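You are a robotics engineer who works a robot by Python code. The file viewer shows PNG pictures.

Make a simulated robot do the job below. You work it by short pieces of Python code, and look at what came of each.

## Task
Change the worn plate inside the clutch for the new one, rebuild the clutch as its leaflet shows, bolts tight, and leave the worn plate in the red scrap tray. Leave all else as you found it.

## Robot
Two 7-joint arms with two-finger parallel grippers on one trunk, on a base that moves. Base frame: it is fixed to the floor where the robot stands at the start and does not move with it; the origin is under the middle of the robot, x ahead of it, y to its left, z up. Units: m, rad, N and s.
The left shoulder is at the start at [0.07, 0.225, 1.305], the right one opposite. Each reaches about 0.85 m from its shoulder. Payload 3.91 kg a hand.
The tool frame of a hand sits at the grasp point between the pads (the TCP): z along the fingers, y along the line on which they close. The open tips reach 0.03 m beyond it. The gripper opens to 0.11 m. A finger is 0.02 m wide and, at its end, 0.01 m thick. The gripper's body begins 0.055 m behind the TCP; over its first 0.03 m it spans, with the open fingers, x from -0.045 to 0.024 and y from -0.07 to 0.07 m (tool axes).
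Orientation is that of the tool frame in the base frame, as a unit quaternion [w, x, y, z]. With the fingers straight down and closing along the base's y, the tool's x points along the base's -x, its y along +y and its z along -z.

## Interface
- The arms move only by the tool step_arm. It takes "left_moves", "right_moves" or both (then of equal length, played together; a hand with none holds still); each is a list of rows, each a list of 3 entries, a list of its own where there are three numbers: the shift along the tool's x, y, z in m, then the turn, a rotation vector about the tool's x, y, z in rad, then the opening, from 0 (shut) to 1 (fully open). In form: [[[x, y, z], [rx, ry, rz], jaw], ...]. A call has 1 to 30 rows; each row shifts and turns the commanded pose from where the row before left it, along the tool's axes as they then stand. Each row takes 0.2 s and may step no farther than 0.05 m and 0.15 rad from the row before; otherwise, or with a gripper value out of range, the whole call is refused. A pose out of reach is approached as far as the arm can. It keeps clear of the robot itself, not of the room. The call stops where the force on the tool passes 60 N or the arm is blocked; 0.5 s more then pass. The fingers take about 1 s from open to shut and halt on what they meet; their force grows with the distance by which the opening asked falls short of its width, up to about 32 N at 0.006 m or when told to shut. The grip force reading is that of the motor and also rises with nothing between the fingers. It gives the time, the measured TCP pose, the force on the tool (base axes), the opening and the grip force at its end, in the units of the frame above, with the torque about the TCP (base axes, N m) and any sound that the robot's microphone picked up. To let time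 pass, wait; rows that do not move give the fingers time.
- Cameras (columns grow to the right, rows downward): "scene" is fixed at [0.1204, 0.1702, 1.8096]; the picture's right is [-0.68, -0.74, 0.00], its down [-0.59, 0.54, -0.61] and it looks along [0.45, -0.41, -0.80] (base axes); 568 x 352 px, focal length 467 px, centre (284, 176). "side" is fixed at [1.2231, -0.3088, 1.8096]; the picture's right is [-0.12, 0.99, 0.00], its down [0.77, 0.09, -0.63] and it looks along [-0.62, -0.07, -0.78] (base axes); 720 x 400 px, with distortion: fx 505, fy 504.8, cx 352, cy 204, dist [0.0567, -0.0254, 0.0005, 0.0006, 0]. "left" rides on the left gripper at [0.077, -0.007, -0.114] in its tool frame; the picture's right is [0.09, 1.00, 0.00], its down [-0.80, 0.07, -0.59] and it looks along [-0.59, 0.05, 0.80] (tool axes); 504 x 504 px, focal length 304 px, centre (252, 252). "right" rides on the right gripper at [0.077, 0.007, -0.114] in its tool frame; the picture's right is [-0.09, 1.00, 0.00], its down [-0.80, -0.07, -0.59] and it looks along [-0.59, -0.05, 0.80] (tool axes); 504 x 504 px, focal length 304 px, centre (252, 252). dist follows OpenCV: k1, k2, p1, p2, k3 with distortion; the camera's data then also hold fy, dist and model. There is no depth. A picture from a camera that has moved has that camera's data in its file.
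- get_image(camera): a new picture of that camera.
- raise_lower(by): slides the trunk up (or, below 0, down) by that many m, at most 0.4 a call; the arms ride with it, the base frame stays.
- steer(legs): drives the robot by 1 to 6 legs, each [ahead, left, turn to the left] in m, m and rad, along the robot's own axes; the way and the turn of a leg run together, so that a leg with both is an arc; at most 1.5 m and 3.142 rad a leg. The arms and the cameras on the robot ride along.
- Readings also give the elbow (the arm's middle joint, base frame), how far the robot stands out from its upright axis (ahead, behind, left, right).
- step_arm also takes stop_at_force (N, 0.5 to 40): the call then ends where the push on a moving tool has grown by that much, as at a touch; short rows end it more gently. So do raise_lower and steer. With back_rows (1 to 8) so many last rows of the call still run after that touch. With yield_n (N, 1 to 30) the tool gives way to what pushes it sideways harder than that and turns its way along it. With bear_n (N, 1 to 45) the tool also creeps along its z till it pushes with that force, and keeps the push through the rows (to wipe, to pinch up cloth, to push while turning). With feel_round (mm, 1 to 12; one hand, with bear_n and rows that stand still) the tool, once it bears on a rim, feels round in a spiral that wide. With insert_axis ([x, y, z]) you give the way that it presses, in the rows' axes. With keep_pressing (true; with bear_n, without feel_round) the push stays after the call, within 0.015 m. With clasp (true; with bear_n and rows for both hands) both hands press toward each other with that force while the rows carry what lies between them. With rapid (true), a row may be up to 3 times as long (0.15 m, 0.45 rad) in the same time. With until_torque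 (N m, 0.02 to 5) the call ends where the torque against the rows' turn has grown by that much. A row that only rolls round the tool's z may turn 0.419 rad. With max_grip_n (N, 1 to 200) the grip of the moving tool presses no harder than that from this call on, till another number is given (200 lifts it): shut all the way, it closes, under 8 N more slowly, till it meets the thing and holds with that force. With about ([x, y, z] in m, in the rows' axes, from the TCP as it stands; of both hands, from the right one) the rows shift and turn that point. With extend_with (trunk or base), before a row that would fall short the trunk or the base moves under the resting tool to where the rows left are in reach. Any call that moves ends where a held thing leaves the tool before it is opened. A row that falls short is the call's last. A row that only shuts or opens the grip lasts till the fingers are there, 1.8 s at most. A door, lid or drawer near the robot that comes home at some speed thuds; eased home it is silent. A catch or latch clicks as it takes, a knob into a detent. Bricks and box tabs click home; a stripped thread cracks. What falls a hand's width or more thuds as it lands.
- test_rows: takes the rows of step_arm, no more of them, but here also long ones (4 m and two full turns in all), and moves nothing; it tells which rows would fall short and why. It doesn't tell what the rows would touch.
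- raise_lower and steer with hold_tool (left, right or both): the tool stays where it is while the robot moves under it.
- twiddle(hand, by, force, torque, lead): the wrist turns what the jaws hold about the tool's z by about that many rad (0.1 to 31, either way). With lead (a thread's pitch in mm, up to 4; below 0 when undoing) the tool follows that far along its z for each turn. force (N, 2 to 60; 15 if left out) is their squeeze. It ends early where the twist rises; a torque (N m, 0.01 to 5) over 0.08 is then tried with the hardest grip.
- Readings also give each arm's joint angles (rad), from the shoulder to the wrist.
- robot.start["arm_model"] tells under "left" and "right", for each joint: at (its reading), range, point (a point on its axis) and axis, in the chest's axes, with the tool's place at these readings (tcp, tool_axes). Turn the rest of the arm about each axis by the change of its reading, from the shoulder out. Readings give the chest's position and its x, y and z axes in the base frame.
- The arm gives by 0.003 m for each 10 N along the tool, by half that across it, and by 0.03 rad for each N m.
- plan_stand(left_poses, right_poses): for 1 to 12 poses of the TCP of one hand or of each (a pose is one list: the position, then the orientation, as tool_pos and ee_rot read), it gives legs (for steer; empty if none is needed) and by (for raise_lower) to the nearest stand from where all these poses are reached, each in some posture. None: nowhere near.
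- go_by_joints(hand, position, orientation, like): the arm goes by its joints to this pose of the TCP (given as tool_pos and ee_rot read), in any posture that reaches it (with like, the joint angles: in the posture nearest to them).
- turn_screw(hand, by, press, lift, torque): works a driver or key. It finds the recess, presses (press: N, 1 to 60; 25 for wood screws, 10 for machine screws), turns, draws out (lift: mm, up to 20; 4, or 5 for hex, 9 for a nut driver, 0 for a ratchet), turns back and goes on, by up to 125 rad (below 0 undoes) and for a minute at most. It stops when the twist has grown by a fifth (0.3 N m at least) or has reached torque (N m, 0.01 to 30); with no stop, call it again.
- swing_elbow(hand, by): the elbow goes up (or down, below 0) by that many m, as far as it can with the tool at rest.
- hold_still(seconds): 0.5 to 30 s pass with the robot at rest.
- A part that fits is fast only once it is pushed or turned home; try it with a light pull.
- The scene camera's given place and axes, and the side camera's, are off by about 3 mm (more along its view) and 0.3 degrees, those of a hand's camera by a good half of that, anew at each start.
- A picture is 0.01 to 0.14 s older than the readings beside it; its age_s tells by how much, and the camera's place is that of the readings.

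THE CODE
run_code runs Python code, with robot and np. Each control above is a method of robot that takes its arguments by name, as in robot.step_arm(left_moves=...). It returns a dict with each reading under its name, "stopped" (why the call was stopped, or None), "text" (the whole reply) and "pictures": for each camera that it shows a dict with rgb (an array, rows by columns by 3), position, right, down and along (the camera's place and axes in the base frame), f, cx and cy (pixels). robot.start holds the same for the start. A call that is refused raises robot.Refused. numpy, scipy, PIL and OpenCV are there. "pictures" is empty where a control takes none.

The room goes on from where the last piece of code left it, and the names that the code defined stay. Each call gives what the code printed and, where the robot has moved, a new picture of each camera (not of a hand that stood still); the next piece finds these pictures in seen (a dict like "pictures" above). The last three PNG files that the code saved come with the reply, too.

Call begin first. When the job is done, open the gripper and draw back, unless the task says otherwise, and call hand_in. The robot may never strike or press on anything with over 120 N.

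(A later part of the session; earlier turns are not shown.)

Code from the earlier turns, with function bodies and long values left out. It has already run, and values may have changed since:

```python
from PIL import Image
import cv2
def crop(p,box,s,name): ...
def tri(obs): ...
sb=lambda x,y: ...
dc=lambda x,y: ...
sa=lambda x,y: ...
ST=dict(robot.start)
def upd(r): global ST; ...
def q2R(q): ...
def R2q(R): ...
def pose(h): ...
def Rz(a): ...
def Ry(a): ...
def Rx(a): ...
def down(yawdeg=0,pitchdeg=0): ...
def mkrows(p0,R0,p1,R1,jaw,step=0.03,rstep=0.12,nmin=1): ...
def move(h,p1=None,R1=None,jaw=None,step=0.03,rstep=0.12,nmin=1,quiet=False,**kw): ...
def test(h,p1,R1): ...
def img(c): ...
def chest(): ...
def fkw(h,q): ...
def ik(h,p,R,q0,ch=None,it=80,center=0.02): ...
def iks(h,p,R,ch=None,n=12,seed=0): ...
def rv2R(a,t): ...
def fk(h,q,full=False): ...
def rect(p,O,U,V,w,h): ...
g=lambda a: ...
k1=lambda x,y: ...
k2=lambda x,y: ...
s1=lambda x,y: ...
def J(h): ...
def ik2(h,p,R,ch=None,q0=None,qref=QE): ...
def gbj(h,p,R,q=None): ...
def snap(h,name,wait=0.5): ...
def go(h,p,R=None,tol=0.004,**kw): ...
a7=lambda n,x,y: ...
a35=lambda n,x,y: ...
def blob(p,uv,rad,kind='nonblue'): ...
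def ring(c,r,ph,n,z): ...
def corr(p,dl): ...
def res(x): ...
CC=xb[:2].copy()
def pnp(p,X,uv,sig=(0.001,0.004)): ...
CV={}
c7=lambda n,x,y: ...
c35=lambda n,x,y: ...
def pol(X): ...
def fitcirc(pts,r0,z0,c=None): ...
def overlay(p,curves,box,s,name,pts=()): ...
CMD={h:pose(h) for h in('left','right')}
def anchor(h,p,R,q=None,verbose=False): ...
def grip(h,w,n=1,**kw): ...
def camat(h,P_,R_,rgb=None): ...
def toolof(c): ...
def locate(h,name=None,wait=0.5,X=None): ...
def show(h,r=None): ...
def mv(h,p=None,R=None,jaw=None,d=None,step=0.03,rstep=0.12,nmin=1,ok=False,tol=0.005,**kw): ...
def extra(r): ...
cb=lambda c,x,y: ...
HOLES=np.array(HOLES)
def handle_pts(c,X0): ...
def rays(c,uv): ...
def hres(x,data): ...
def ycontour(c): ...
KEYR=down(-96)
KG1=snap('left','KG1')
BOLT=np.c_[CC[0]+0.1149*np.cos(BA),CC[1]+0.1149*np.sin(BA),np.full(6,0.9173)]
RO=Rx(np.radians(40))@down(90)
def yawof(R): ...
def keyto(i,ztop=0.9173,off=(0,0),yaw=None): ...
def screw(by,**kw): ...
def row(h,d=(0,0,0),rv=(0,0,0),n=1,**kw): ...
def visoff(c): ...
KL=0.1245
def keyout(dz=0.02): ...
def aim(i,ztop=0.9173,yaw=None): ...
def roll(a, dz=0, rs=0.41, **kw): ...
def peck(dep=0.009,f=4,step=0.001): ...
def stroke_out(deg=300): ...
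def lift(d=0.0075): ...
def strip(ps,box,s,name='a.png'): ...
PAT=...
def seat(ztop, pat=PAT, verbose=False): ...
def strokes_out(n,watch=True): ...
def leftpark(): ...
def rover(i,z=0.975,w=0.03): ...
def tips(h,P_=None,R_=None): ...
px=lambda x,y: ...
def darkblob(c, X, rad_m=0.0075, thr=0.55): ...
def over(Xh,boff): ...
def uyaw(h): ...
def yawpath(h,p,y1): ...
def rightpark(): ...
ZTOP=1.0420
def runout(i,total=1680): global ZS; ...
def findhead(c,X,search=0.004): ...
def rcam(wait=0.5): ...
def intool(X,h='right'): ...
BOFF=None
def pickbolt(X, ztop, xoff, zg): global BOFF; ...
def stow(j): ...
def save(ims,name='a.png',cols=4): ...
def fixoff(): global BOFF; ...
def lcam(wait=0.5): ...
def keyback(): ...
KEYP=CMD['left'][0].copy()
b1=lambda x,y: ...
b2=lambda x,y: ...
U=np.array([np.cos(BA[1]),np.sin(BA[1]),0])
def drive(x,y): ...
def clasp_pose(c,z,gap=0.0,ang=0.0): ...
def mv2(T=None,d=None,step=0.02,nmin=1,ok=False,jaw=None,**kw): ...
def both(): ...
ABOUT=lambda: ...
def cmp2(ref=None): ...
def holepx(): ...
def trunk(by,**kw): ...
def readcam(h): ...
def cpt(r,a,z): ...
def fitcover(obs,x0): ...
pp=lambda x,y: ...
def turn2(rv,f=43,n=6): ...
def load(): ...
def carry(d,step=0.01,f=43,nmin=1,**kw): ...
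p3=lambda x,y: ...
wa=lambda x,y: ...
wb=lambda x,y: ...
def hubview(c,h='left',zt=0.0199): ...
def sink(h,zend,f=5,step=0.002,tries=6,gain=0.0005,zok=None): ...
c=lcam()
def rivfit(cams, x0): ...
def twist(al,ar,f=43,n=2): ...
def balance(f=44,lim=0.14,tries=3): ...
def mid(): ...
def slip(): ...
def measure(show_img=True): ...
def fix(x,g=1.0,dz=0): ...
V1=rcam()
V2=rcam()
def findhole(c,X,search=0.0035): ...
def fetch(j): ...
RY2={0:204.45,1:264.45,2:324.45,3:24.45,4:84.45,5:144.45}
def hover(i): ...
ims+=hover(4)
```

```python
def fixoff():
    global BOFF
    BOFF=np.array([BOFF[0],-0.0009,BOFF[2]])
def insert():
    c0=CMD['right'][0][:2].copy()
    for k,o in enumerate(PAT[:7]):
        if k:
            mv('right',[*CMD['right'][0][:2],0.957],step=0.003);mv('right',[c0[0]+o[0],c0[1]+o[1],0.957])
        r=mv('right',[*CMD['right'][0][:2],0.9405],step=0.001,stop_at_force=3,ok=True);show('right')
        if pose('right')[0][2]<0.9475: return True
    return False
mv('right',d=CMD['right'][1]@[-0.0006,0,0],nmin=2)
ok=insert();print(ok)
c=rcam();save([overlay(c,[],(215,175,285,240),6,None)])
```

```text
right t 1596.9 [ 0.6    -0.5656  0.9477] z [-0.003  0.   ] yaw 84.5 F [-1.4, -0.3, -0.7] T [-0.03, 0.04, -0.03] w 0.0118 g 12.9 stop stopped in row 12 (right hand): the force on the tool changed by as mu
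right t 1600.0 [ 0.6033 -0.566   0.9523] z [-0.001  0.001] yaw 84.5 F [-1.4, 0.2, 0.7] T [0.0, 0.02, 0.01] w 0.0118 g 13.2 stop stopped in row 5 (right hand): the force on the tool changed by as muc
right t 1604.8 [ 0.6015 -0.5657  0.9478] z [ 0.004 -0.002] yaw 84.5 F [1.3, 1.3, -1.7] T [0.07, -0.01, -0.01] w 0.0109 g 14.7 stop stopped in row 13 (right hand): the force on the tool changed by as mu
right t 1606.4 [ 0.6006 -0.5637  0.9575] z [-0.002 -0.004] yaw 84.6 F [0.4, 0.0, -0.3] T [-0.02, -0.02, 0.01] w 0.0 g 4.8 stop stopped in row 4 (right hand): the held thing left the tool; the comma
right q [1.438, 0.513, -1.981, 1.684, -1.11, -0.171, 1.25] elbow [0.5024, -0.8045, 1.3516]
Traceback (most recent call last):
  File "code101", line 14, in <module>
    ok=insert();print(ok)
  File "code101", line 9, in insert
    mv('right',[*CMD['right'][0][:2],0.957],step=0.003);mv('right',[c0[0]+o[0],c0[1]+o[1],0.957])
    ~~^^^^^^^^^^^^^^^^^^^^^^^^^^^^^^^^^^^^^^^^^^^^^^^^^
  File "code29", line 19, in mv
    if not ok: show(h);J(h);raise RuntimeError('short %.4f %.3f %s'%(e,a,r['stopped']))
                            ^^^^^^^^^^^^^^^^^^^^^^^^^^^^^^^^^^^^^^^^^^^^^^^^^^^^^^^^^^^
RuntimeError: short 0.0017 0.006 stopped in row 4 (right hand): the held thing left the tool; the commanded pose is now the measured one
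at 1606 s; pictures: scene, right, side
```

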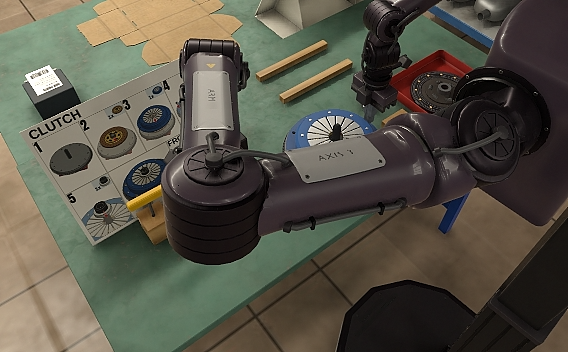

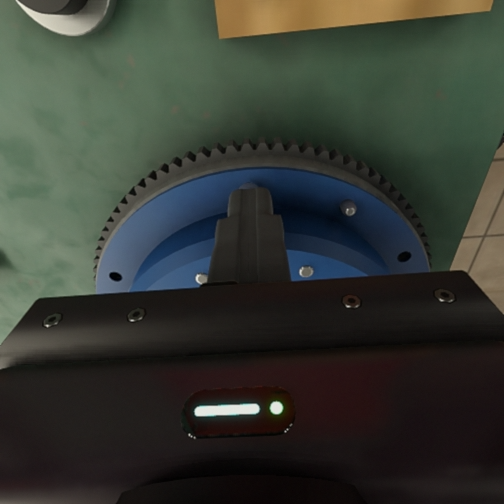

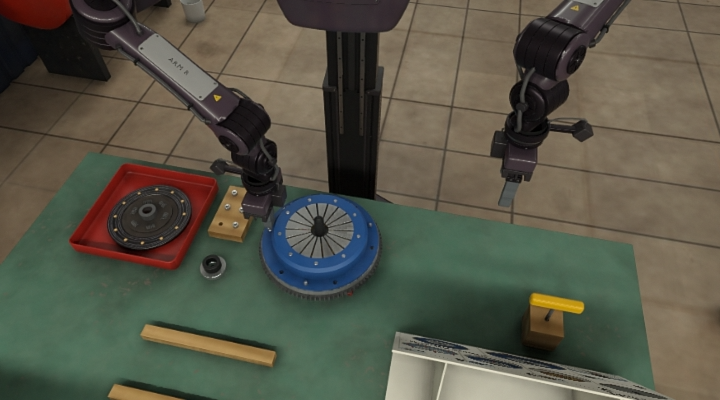

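```python
CMD['right']=pose('right')
mv('right',d=[0,0,0.02],step=0.005);grip('right',0.04)
anchor('right',[*BOLT[4,:2],1.02],down(84.45));mv('right',[*BOLT[4,:2],0.98]);A1=rcam()
grip('right',0.11)
mv('right',[0.60,-0.64,1.02],Rx(np.radians(30))@down(90));mv('right',[0.60,-0.66,0.975],RO);A2=rcam()
a=overlay(A1,[ring(BOLT[4],0.0065,0,16,0.9223)],(215,145,285,215),8,None)
b=overlay(A2,[ring(BOLT[4],0.0065,0,16,0.9223),ring(BOLT[4],0.0046,0,16,0.9093)],(222,165,292,235),8,None)
save([a,b])
```

```text
at 1616 s; pictures: scene, right, side, a.png
```

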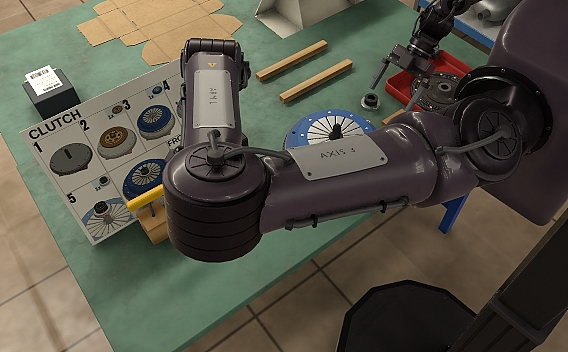

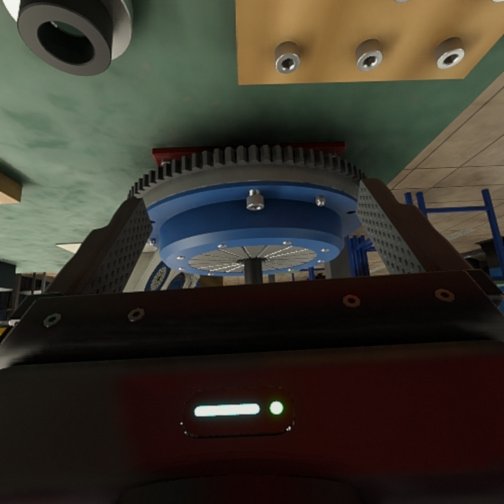

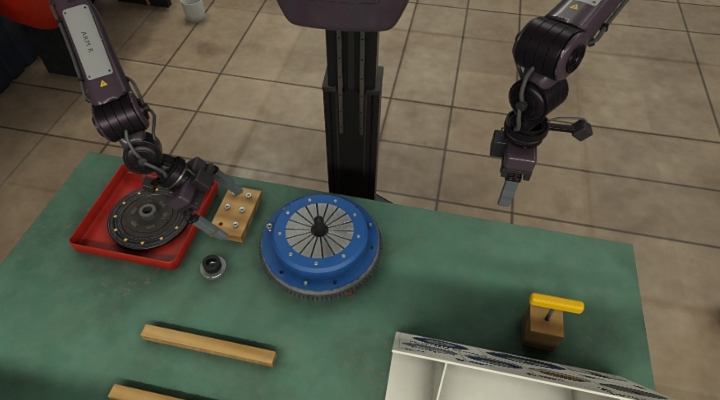

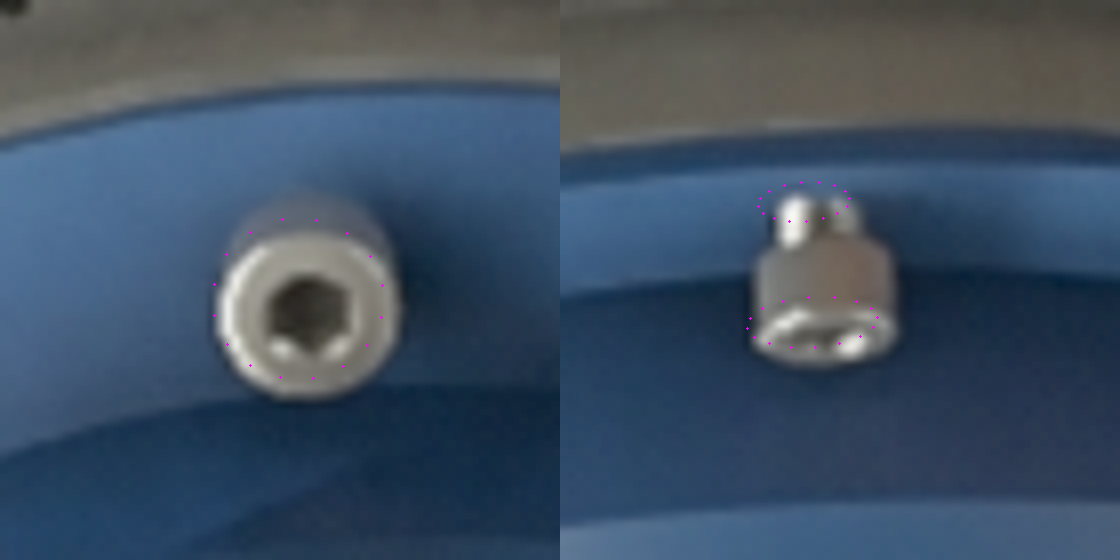

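```python
import re
def insert():
    c0=CMD['right'][0][:2].copy()
    for k,o in enumerate(PAT[:7]):
        if k:
            mv('right',[*CMD['right'][0][:2],0.958],step=0.002,stop_at_force=5);mv('right',[c0[0]+o[0],c0[1]+o[1],0.958])
        r=mv('right',[*CMD['right'][0][:2],0.941],step=0.001,stop_at_force=3,ok=True);show('right')
        n=int(re.search(r'row (\d+)',r['stopped']).group(1)) if r['stopped'] else 17
        z=(pose('right')[0][2]+0.9585-0.001*n)/2
        if z<0.9495: return True
        if z<0.951: return None
    return False
def letgo():
    grip('right',0.024);mv('right',d=[0,0,0.035],step=0.008)
    c=rcam();return [overlay(c,[],(215,150,285,215),6,None)]
def fetch(j):
    p=CMD['right'][0]
    if p[2]<1.045: mv('right',[p[0],p[1],1.05])
    yawpath('right',[*HOLES[j,:2],1.05],84.45)
    anchor('right',[*HOLES[j,:2],0.98],down(84.45));mv('right',[*HOLES[j,:2],0.94])
    ims=pickbolt(HOLES[j],0.8813,0.0,0.9028);fixoff();return ims
mv('right',[0.58,-0.68,1.05],down(84.45))
ims=fetch(3);ims+=hover(1);ok=insert();print(ok)
if ok: ims+=letgo()
save([cv2.resize(i,None,fx=.7,fy=.7,interpolation=cv2.INTER_AREA) for i in ims],cols=5)
```

```text
hover: head [0.5847 0.8474] 1.16
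low: head [ 0.658  -1.1658 21.5   ] 1.02
right t 1632.0 [ 0.5764 -0.6556  0.9032] z [-0.003 -0.003] yaw 84.4 F [0.6, -0.2, 0.2] T [-0.02, -0.01, -0.01] w 0.0125 g 15.5 stop 
held: head [ 0.17   -0.5521 21.5   ] 0.37 0.0125
hole 1 [-1.3 -2.5] 0.21
right t 1651.9 [ 0.6233 -0.341   0.9453] z [-0.004 -0.001] yaw -95.5 F [0.3, 0.0, 0.4] T [0.01, 0.02, 0.0] w 0.0122 g 15.1 stop stopped in row 15 (right hand): the force on the tool changed by as mu
True
at 1655 s; pictures: scene, right, side, a.png
```

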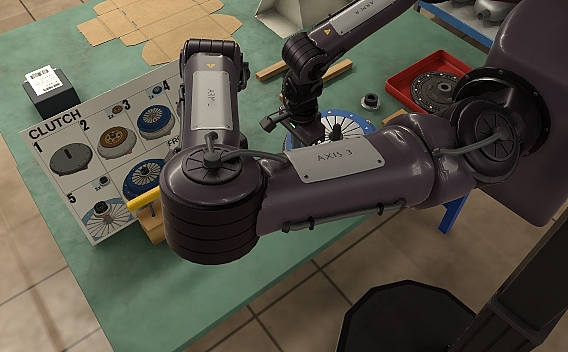

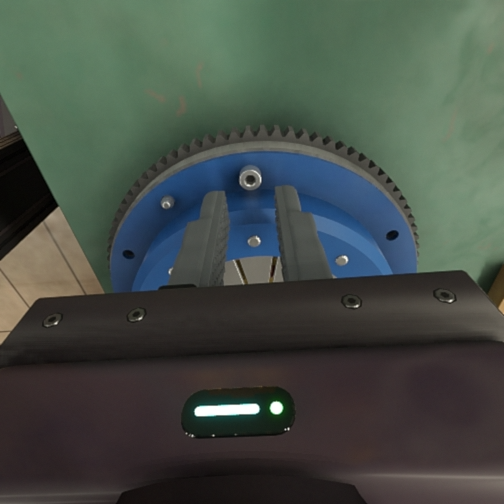

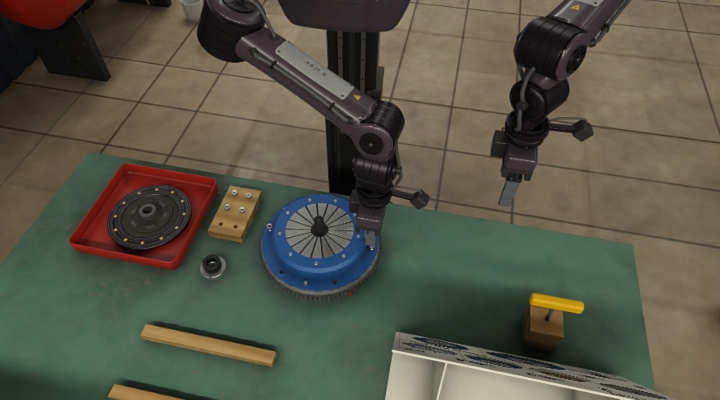

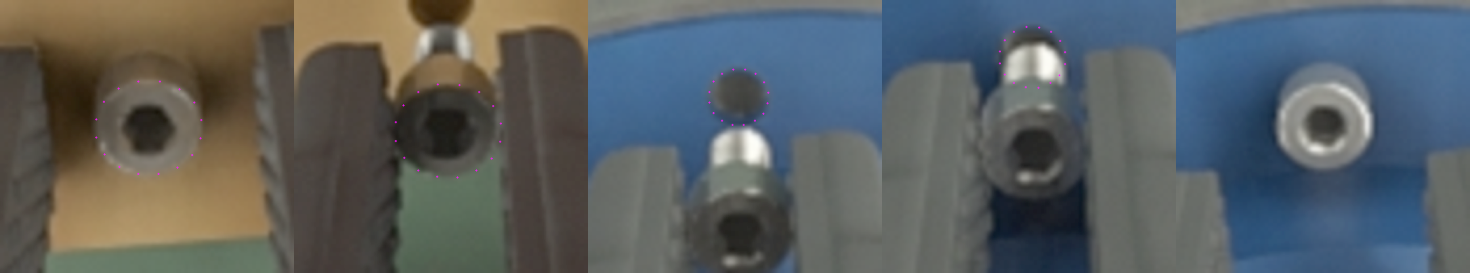

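```python
ims=[]
for j,i in((1,5),(4,0),(2,3),(5,2)):
    ims+=fetch(j);ims+=hover(i);ok=insert();print(i,ok)
    if not ok: break
    ims+=letgo()
save([cv2.resize(i,None,fx=.7,fy=.7,interpolation=cv2.INTER_AREA) for i in ims],cols=5)
```

```text
hover: head [1.9298 0.2144] 0.96
low: head [-0.5682 -0.3434 21.5   ] 0.59
right t 1672.5 [ 0.5275 -0.69    0.9028] z [-0.004 -0.001] yaw 84.4 F [0.5, -1.0, 1.0] T [-0.02, 0.02, -0.02] w 0.0123 g 15.7 stop 
held: head [-0.0608 -0.6488 21.5   ] 0.36 0.0123
hole 5 [-2.1  0.5] 0.24
right t 1689.4 [ 0.7051 -0.5186  0.9461] z [ 0.006 -0.002] yaw 144.7 F [2.4, -0.9, -1.4] T [-0.02, -0.08, -0.02] w 0.0123 g 14.8 stop stopped in row 17 (right hand): the force on the tool changed by as mu
5 True
hover: head [ 1.1045 -0.0069] 1.14
low: head [-0.3981 -0.6613 21.5   ] 0.98
right t 1703.8 [ 0.5321 -0.6528  0.9031] z [-0.001  0.004] yaw 84.4 F [-0.3, -0.1, 1.0] T [0.01, -0.03, 0.02] w 0.0121 g 14.8 stop 
held: head [-0.8861 -0.5521 21.5   ] 0.33 0.0121
hole 0 [-2.5 -0.3] 0.24
right t 1723.0 [ 0.7172 -0.4047  0.9464] z [-0.001 -0.004] yaw -155.6 F [1.9, -0.7, 0.4] T [-0.04, -0.06, 0.01] w 0.0123 g 14.5 stop stopped in row 15 (right hand): the force on the tool changed by as mu
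0 True
hover: head [1.4515 0.4618] 0.93
low: head [ 0.1382 -0.3115 21.5   ] 0.6
right t 1742.1 [ 0.483  -0.6849  0.9033] z [-0.004  0.002] yaw 84.6 F [-0.3, -0.3, -1.4] T [0.02, 0.01, 0.02] w 0.0123 g 12.8 stop 
held: head [-1.9713 -0.696  21.5   ] 0.33 0.0123
hole 3 [0.4 0.1] 0.25
right t 1758.7 [ 0.5076 -0.4999  0.9463] z [ 0.    -0.002] yaw 24.6 F [-1.9, -2.1, -1.1] T [-0.03, 0.05, -0.01] w 0.0123 g 13.7 stop stopped in row 16 (right hand): the force on the tool changed by as mu
3 True
hover: head [ 0.7189 -0.8736] 1.13
low: head [ 0.1894 -0.8189 21.5   ] 0.97
right t 1775.0 [ 0.4889 -0.6487  0.9018] z [0.001 0.001] yaw 84.5 F [0.1, 0.5, 0.0] T [0.02, -0.01, -0.01] w 0.012 g 12.1 stop 
held: head [-0.029  -0.8797 21.5   ] 0.43 0.0119
hole 2 [-0.4 -2.3] 0.23
right t 1796.4 [ 0.52   -0.3863  0.9465] z [0.003 0.001] yaw -35.5 F [0.2, 0.0, -1.1] T [0.03, 0.0, -0.01] w 0.0119 g 15.5 stop stopped in row 16 (right hand): the force on the tool changed by as mu
2 True
at 1800 s; pictures: scene, right, side, a.png
```

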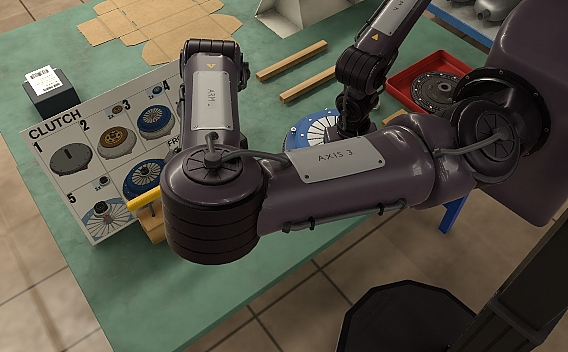

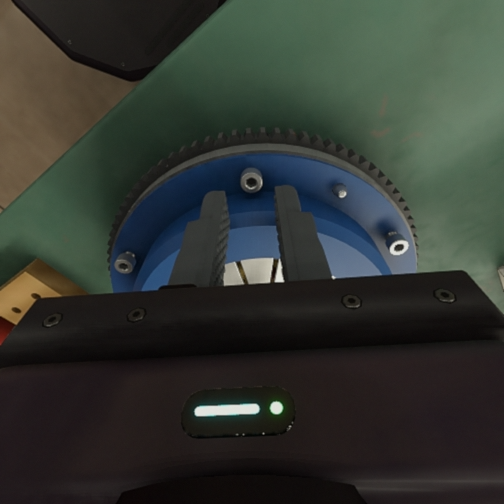

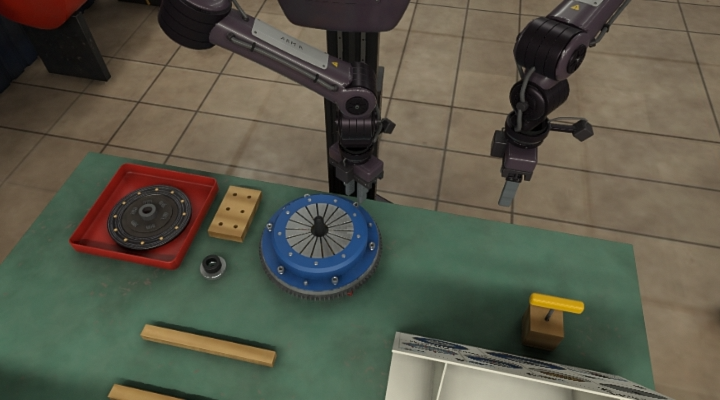

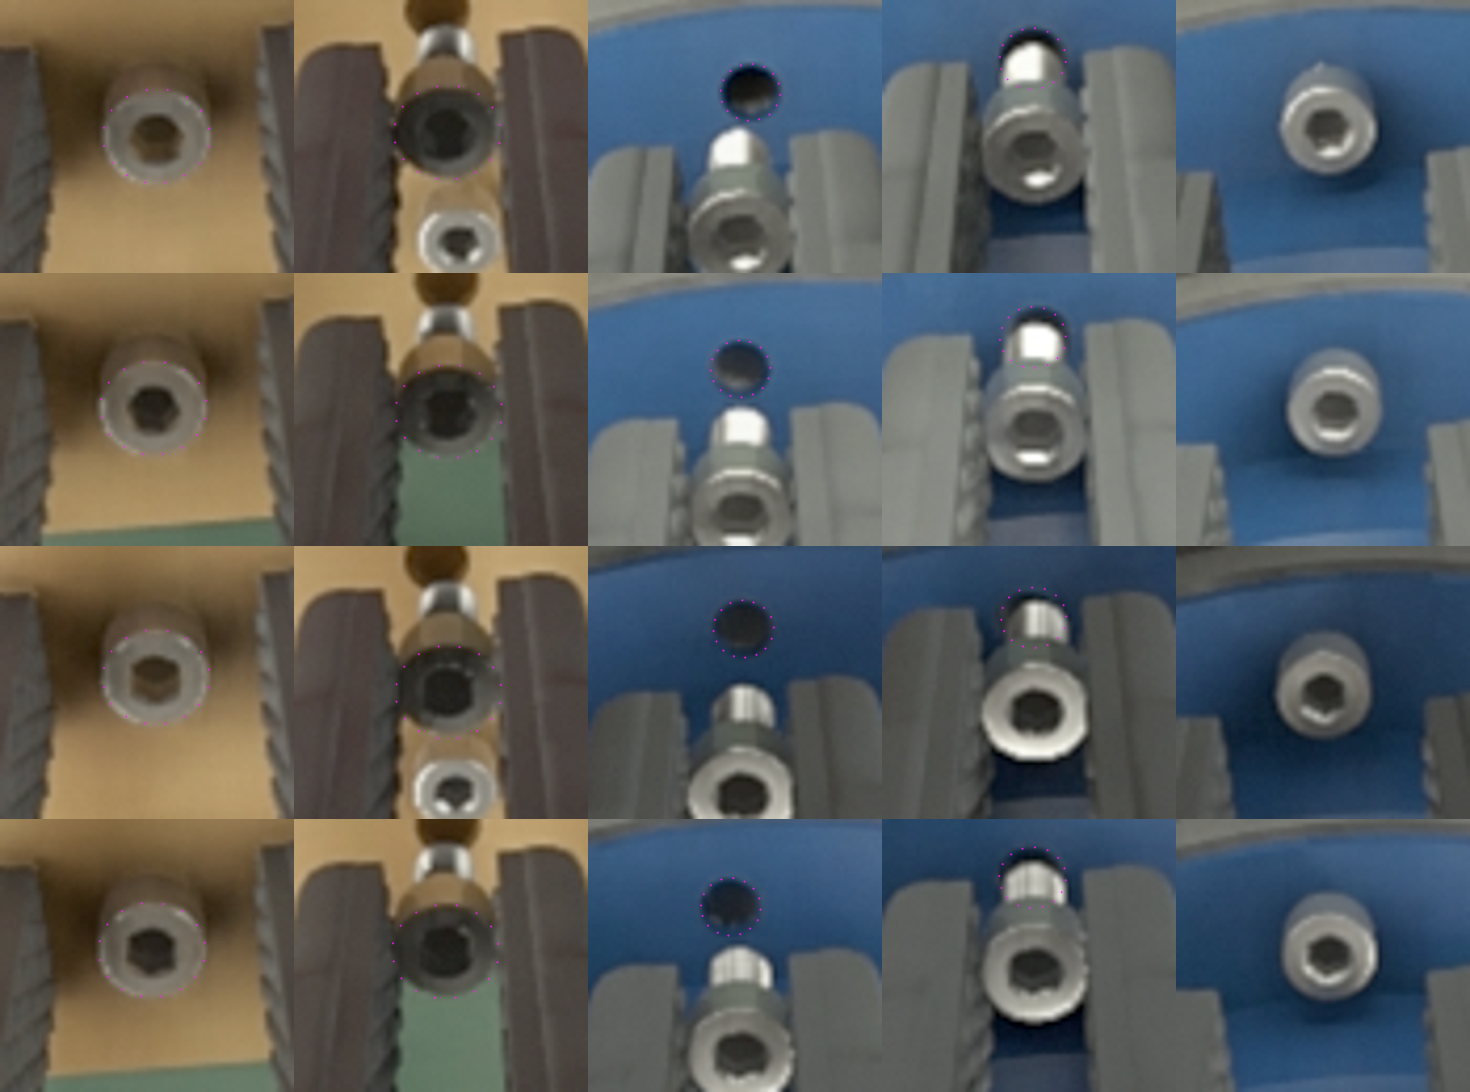

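```python
HC={4:A1}
for k,i in zip((4,9,14,19),(5,0,3,2)):
    im=np.zeros((504,504,3),'u1');im[150:215,215:285]=cv2.resize(ims[k],(70,65),interpolation=cv2.INTER_AREA)
    HC[i]=camat('right',np.r_[BOLT[i,:2],0.981],down(RY2[i]),im)
p=CMD['right'][0];mv('right',[p[0],p[1],1.05]);yawpath('right',[*BOLT[1,:2],1.05],RY2[1]);mv('right',[*BOLT[1,:2],0.975]);HC[1]=rcam()
rightpark()
def hexfit(c,X):
    H,sc=findhead(c,X);R=0.009;n=181;s=0.0001
    im=rect(c,H+[-R,R,0],np.array([2*R,0,0]),np.array([0,-2*R,0]),n,n);g=np.log(im.astype('f4').mean(2)+10)
    gx=cv2.Sobel(g,cv2.CV_32F,1,0,ksize=3);gy=cv2.Sobel(g,cv2.CV_32F,0,1,ksize=3)
    from scipy.ndimage import map_coordinates as mc
    best=[]
    for a in np.arange(0,60,2.):
        an=np.radians(a+60*np.arange(6));t=np.linspace(-.45,.45,7);nx=np.repeat(np.cos(an),7);ny=np.repeat(np.sin(an),7);tt=np.tile(t,6)
        b=(-9,)
        for ap in(31,33):
          for dx in range(-8,9):
            for dy in range(-8,9):
                x=90+dx+ap*(nx-ny*tt);y=90+dy-ap*(ny+nx*tt)
                xi,yi=np.round(x).astype(int),np.round(y).astype(int);v=gx[yi,xi]*nx-gy[yi,xi]*ny
                sc=np.sqrt(np.abs(v)).mean()
                if sc>b[0]: b=(sc,a,dx,dy,ap)
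        best.append(b)
    b=max(best);big=cv2.resize(im,None,fx=3,fy=3,interpolation=cv2.INTER_CUBIC)
    for a in np.radians(b[1]+30+60*np.arange(6)): cv2.circle(big,(int(3*(90+b[2]+b[4]*1.155*np.cos(a))+1),int(3*(90+b[3]-b[4]*1.155*np.sin(a))+1)),2,(255,0,255),-1)
    return b[1],big
out=[];HEX={}
for i in range(6):
    HEX[i],b=hexfit(HC[i],[*BOLT[i,:2],0.9223]);out.append(b)
print(HEX);save(out,cols=3)
```

```text
{0: np.float64(12.0), 1: np.float64(6.0), 2: np.float64(48.0), 3: np.float64(48.0), 4: np.float64(52.0), 5: np.float64(24.0)}
at 1811 s; pictures: scene, right, side, a.png
```

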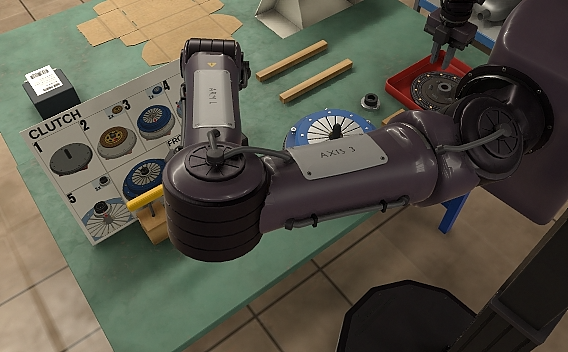

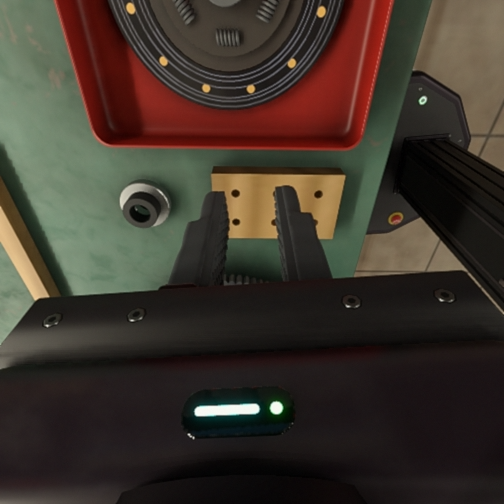

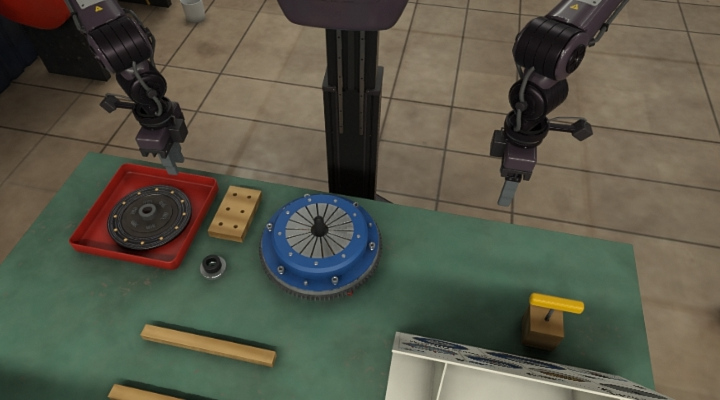

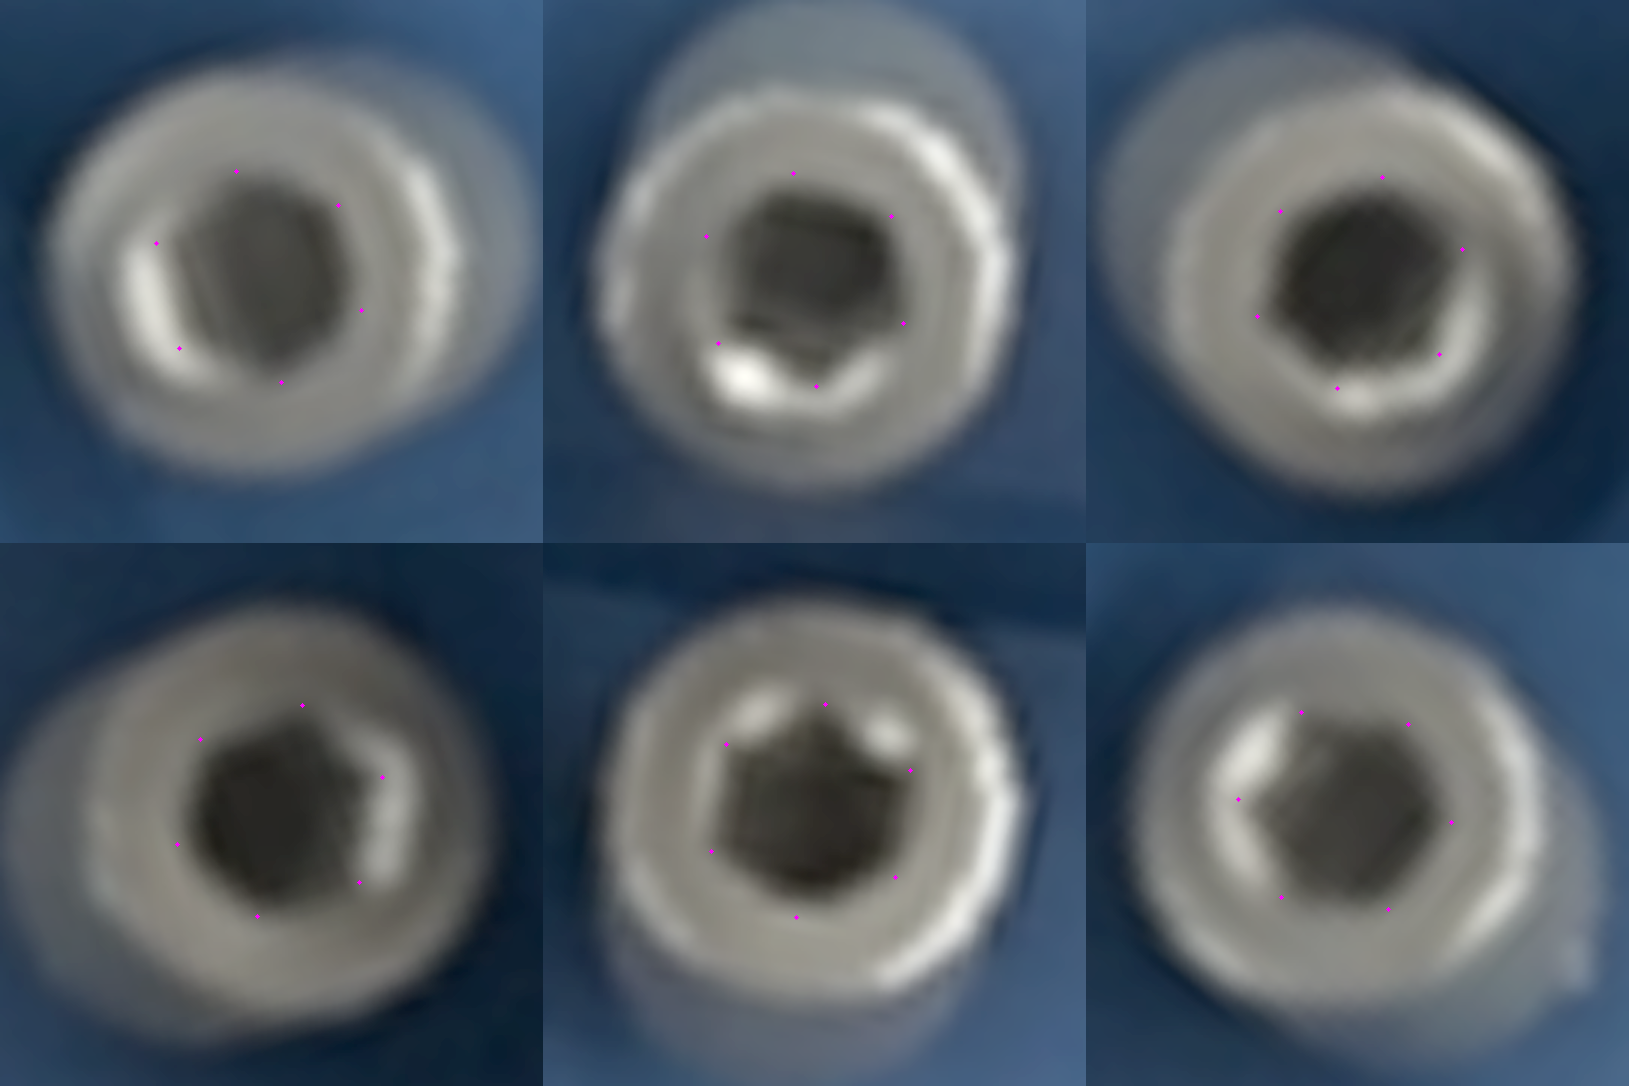

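```python
out=[]
for n,i in(('L1',1),('L7',1),('L2',2),('L3',0),('R1',4),('R7',4),('R2',3),('R3',5)):
    a,b=hexfit(CV[n],BOLT[i]);print(n,i,a);out.append(cv2.resize(b,None,fx=.7,fy=.7,interpolation=cv2.INTER_AREA))
save(out,cols=4)
```

```text
L1 1 24.0
L7 1 18.0
L2 2 24.0
L3 0 24.0
R1 4 24.0
R7 4 28.0
R2 3 24.0
R3 5 54.0
at 1811 s; pictures: a.png
```

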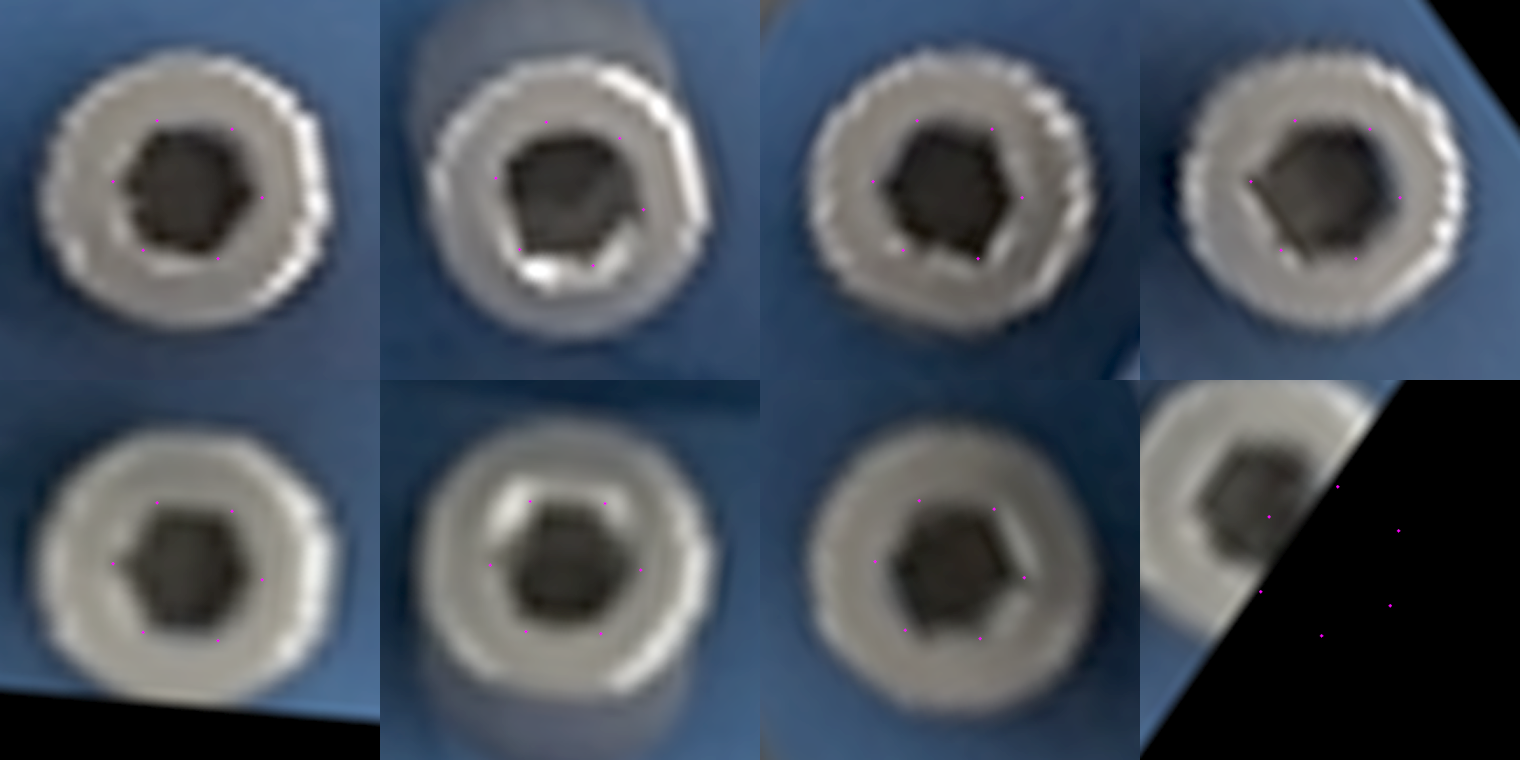

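```python
KYAW={i:(a+30)%60 for i,a in HEX.items()};print(KYAW)
grip('left',0.05);mv('left',[0.72,-0.02,1.09],KEYR);anchor('left',[*KEYP[:2],1.06],KEYR)
r=mv('left',[*KEYP[:2],0.9805],stop_at_force=6,ok=True);show('left')
c=lcam();P_,R_=CMD['left']
pts=[P_+R_@np.array([x,y,-0.009]) for x in(0.04,.02,0) for y in(-.005,.005)]
c0=camat('left',P_,R_,KG1['rgb'])
Image.fromarray(np.hstack([overlay(k,[],(170,100,340,300),4,None,pts) for k in(c0,c)])).save('a.png')
```

```text
{0: np.float64(42.0), 1: np.float64(36.0), 2: np.float64(18.0), 3: np.float64(18.0), 4: np.float64(22.0), 5: np.float64(54.0)}
left t 1819.4 [0.7473 0.0064 0.9804] z [0.    0.006] yaw -95.8 F [-0.2, 0.1, 0.4] T [0.03, 0.02, -0.02] w 0.0502 g 0.2 stop
at 1820 s; pictures: scene, left, side, a.png
```

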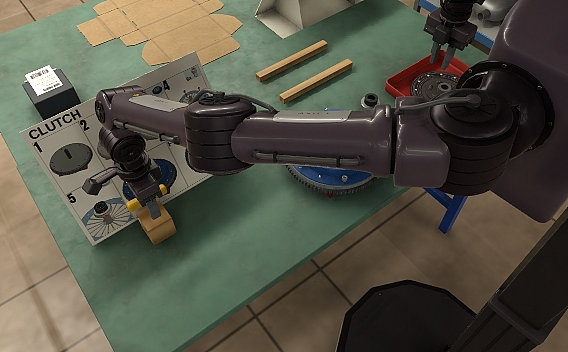

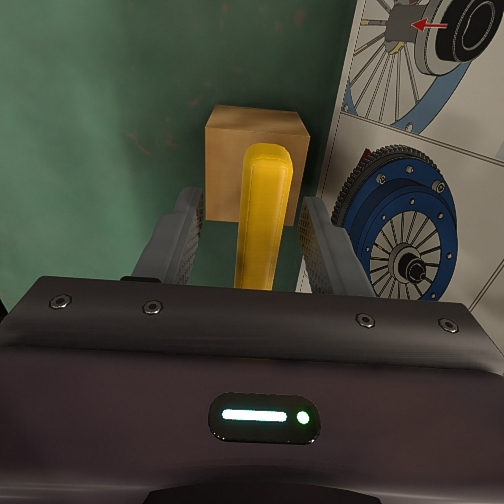

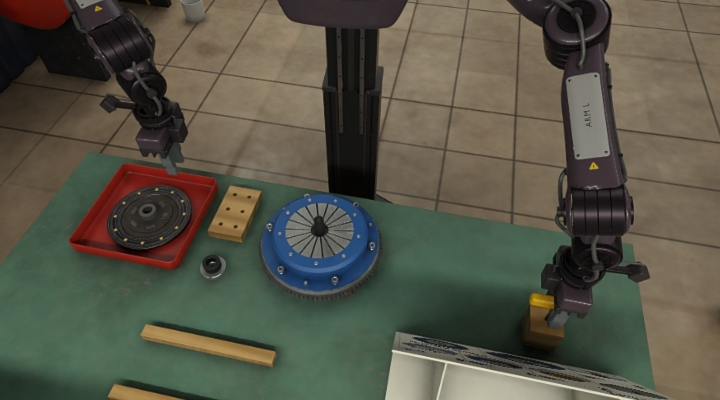

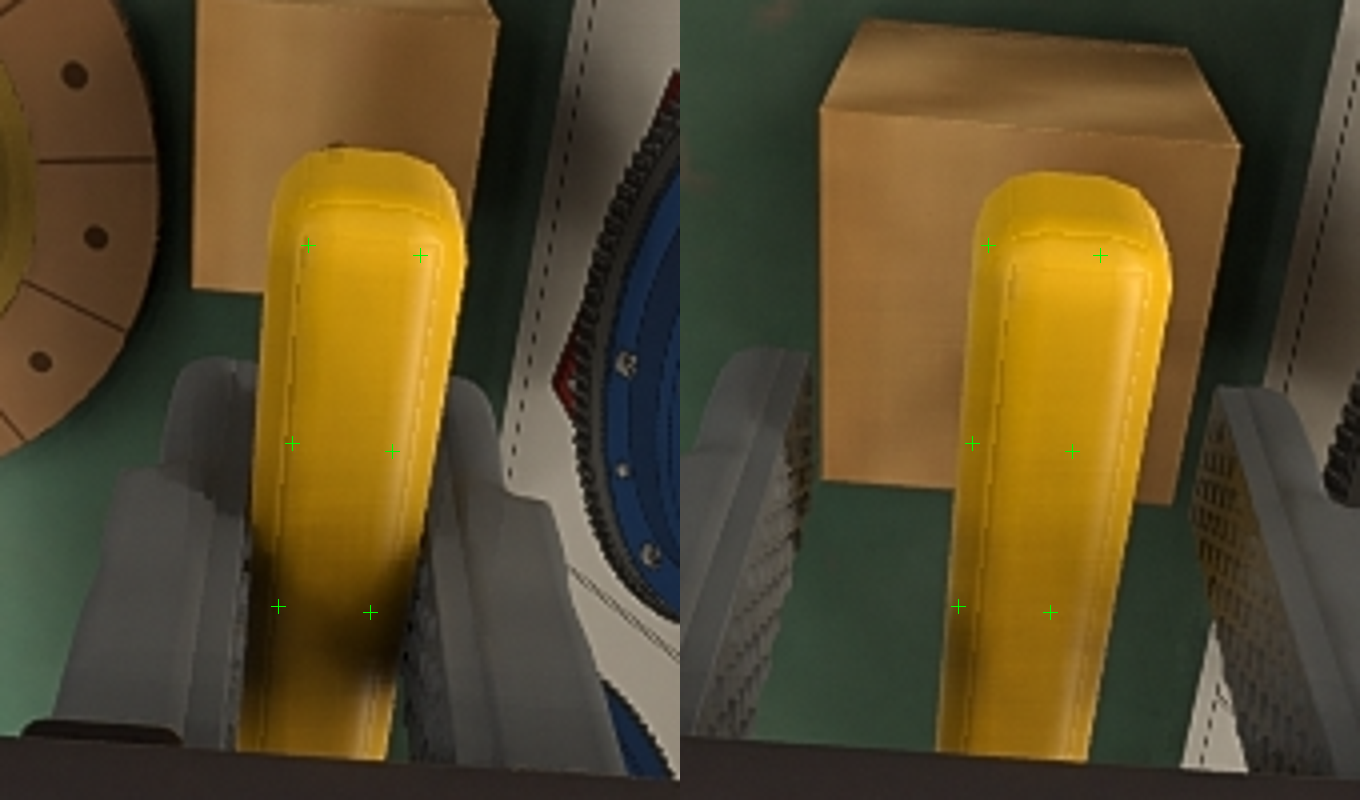

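```python
import inspect
show('left')
```

```text
left t 1819.9 [0.7474 0.0063 0.9805] z [0.    0.006] yaw -95.8 F [-0.4, -0.1, 0.0] T [-0.01, 0.0, -0.01] w 0.0502 g 0.1 stop
at 1820 s; pictures: none, as the robot has not moved
```

```python
print(KEYP, yawof(KEYR), CMD['left'][0], KL, PAT, ZTOP, HEX)
mv('left',d=[0.002,-0.002,0],nmin=2)
show('left')
a=img('left')
strip([KG1,a],(180,100,340,320),4)
```

```text
[0.748  0.0068 0.9801] -96.00000000000001 [0.748  0.0068 0.9805] 0.1245 [(0, 0), (np.float64(0.0009), np.float64(0.0)), (np.float64(-0.0009), np.float64(1.1021821192326178e-19)), (np.float64(0.0004500000000000001), np.float64(0.0007794228634059947)), (np.float64(-0.00045000000000000037), np.float64(-0.0007794228634059945)), (np.float64(-0.00044999999999999977), np.float64(0.0007794228634059948)), (np.float64(0.0004500000000000001), np.float64(-0.0007794228634059947)), (np.float64(0.0018), np.float64(0.0)), (np.float64(0.0014562305898749054), np.float64(0.0010580134541264515)), (np.float64(0.0005562305898749054), np.float64(0.0017119017293312764)), (np.float64(-0.0005562305898749052), np.float64(0.0017119017293312764)), (np.float64(-0.0014562305898749052), np.float64(0.0010580134541264517)), (np.float64(-0.0018), np.float64(2.2043642384652355e-19)), (np.float64(-0.0014562305898749056), np.float64(-0.0010580134541264515)), (np.float64(-0.0005562305898749055), np.float64(-0.0017119017293312764)), (np.float64(0.000556230589874905), np.float64(-0.0017119017293312764)), (np.float64(0.0014562305898749052), np.float64(-0.001058013454126452))] 1.042 {0: np.float64(12.0), 1: np.float64(6.0), 2: np.float64(48.0), 3: np.float64(48.0), 4: np.float64(52.0), 5: np.float64(24.0)}
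left t 1820.8 [0.7496 0.0051 0.98  ] z [0.    0.006] yaw -95.8 F [0.4, 0.7, 0.1] T [0.02, -0.03, 0.01] w 0.0502 g 0.0 stop
at 1821 s; pictures: scene, side, a.png
```

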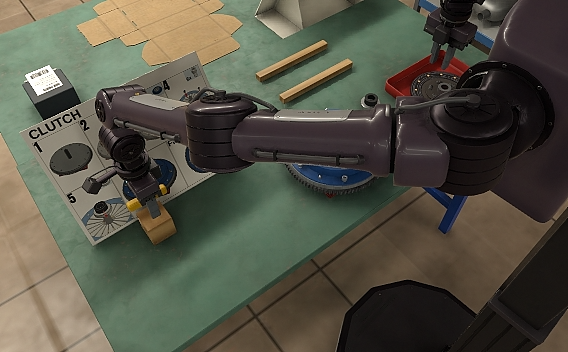

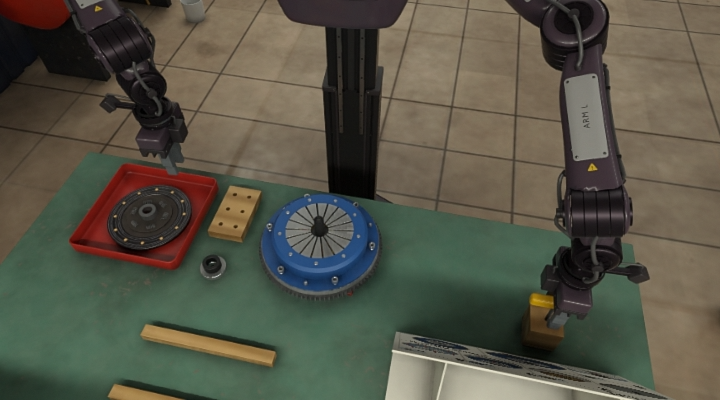

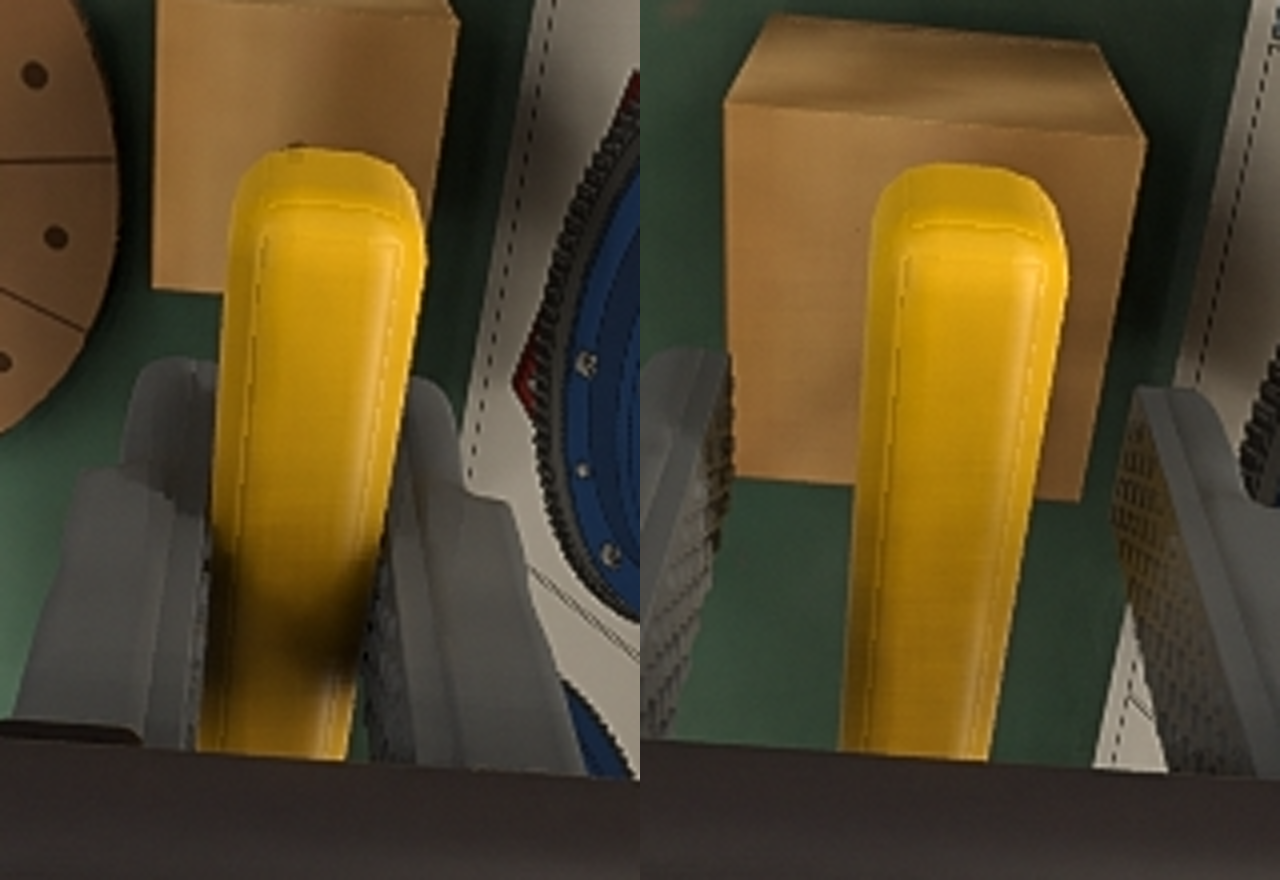

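```python
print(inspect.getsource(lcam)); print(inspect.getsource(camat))
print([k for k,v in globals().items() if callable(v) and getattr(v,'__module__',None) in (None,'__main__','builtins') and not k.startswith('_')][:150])
c=lcam()
def bp(c,uv,z):
    d=np.array(c['along'])+np.array(c['right'])*(uv[0]-c['cx'])/c['f']+np.array(c['down'])*(uv[1]-c['cy'])/c['f']
    o=np.array(c['position']);return o+d*(z-o[2])/d[2]
cs=[(725,103),(1143,140),(1080,500),(737,475)]
P=np.array([bp(c,(180+(u-640)/4-0.375,100+v/4-0.375),0.916) for u,v in cs]);print(P,P.mean(0),[np.linalg.norm(P[i]-P[i-1]) for i in range(4)])
for z in (0.975,0.98,0.99):
    print(z,bp(c,(180+(970-640)/4,100+165/4),z)-bp(c,(180+330/4,100+148/4),z))
```

```text
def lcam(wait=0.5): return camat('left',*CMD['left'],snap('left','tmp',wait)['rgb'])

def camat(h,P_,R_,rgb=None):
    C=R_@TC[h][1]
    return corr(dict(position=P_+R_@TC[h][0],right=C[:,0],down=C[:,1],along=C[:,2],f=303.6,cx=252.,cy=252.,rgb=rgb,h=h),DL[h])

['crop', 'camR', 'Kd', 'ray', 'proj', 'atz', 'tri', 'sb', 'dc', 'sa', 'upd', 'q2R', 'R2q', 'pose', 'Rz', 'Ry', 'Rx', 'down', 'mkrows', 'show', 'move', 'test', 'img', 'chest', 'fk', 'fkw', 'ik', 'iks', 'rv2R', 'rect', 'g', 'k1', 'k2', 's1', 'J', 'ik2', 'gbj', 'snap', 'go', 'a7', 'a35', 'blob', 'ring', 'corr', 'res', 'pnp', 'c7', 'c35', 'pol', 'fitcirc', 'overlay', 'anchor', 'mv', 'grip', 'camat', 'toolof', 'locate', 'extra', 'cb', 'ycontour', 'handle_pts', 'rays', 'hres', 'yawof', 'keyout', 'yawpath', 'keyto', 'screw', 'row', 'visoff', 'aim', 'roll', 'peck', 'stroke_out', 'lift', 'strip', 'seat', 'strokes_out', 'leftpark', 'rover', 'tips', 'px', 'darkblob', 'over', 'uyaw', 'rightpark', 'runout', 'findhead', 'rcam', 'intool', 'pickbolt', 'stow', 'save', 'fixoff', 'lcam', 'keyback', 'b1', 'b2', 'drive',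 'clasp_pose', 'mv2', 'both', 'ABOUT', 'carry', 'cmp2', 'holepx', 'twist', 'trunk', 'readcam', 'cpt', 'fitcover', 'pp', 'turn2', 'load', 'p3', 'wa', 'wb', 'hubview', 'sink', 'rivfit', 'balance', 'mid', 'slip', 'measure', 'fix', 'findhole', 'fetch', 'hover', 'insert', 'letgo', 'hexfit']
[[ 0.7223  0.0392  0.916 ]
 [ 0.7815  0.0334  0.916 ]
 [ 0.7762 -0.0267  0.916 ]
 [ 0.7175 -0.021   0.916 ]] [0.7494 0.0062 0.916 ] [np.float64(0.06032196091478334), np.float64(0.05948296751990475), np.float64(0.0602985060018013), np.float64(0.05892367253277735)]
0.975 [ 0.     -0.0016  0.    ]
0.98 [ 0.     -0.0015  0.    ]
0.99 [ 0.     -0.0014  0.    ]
at 1821 s; pictures: scene, side
```

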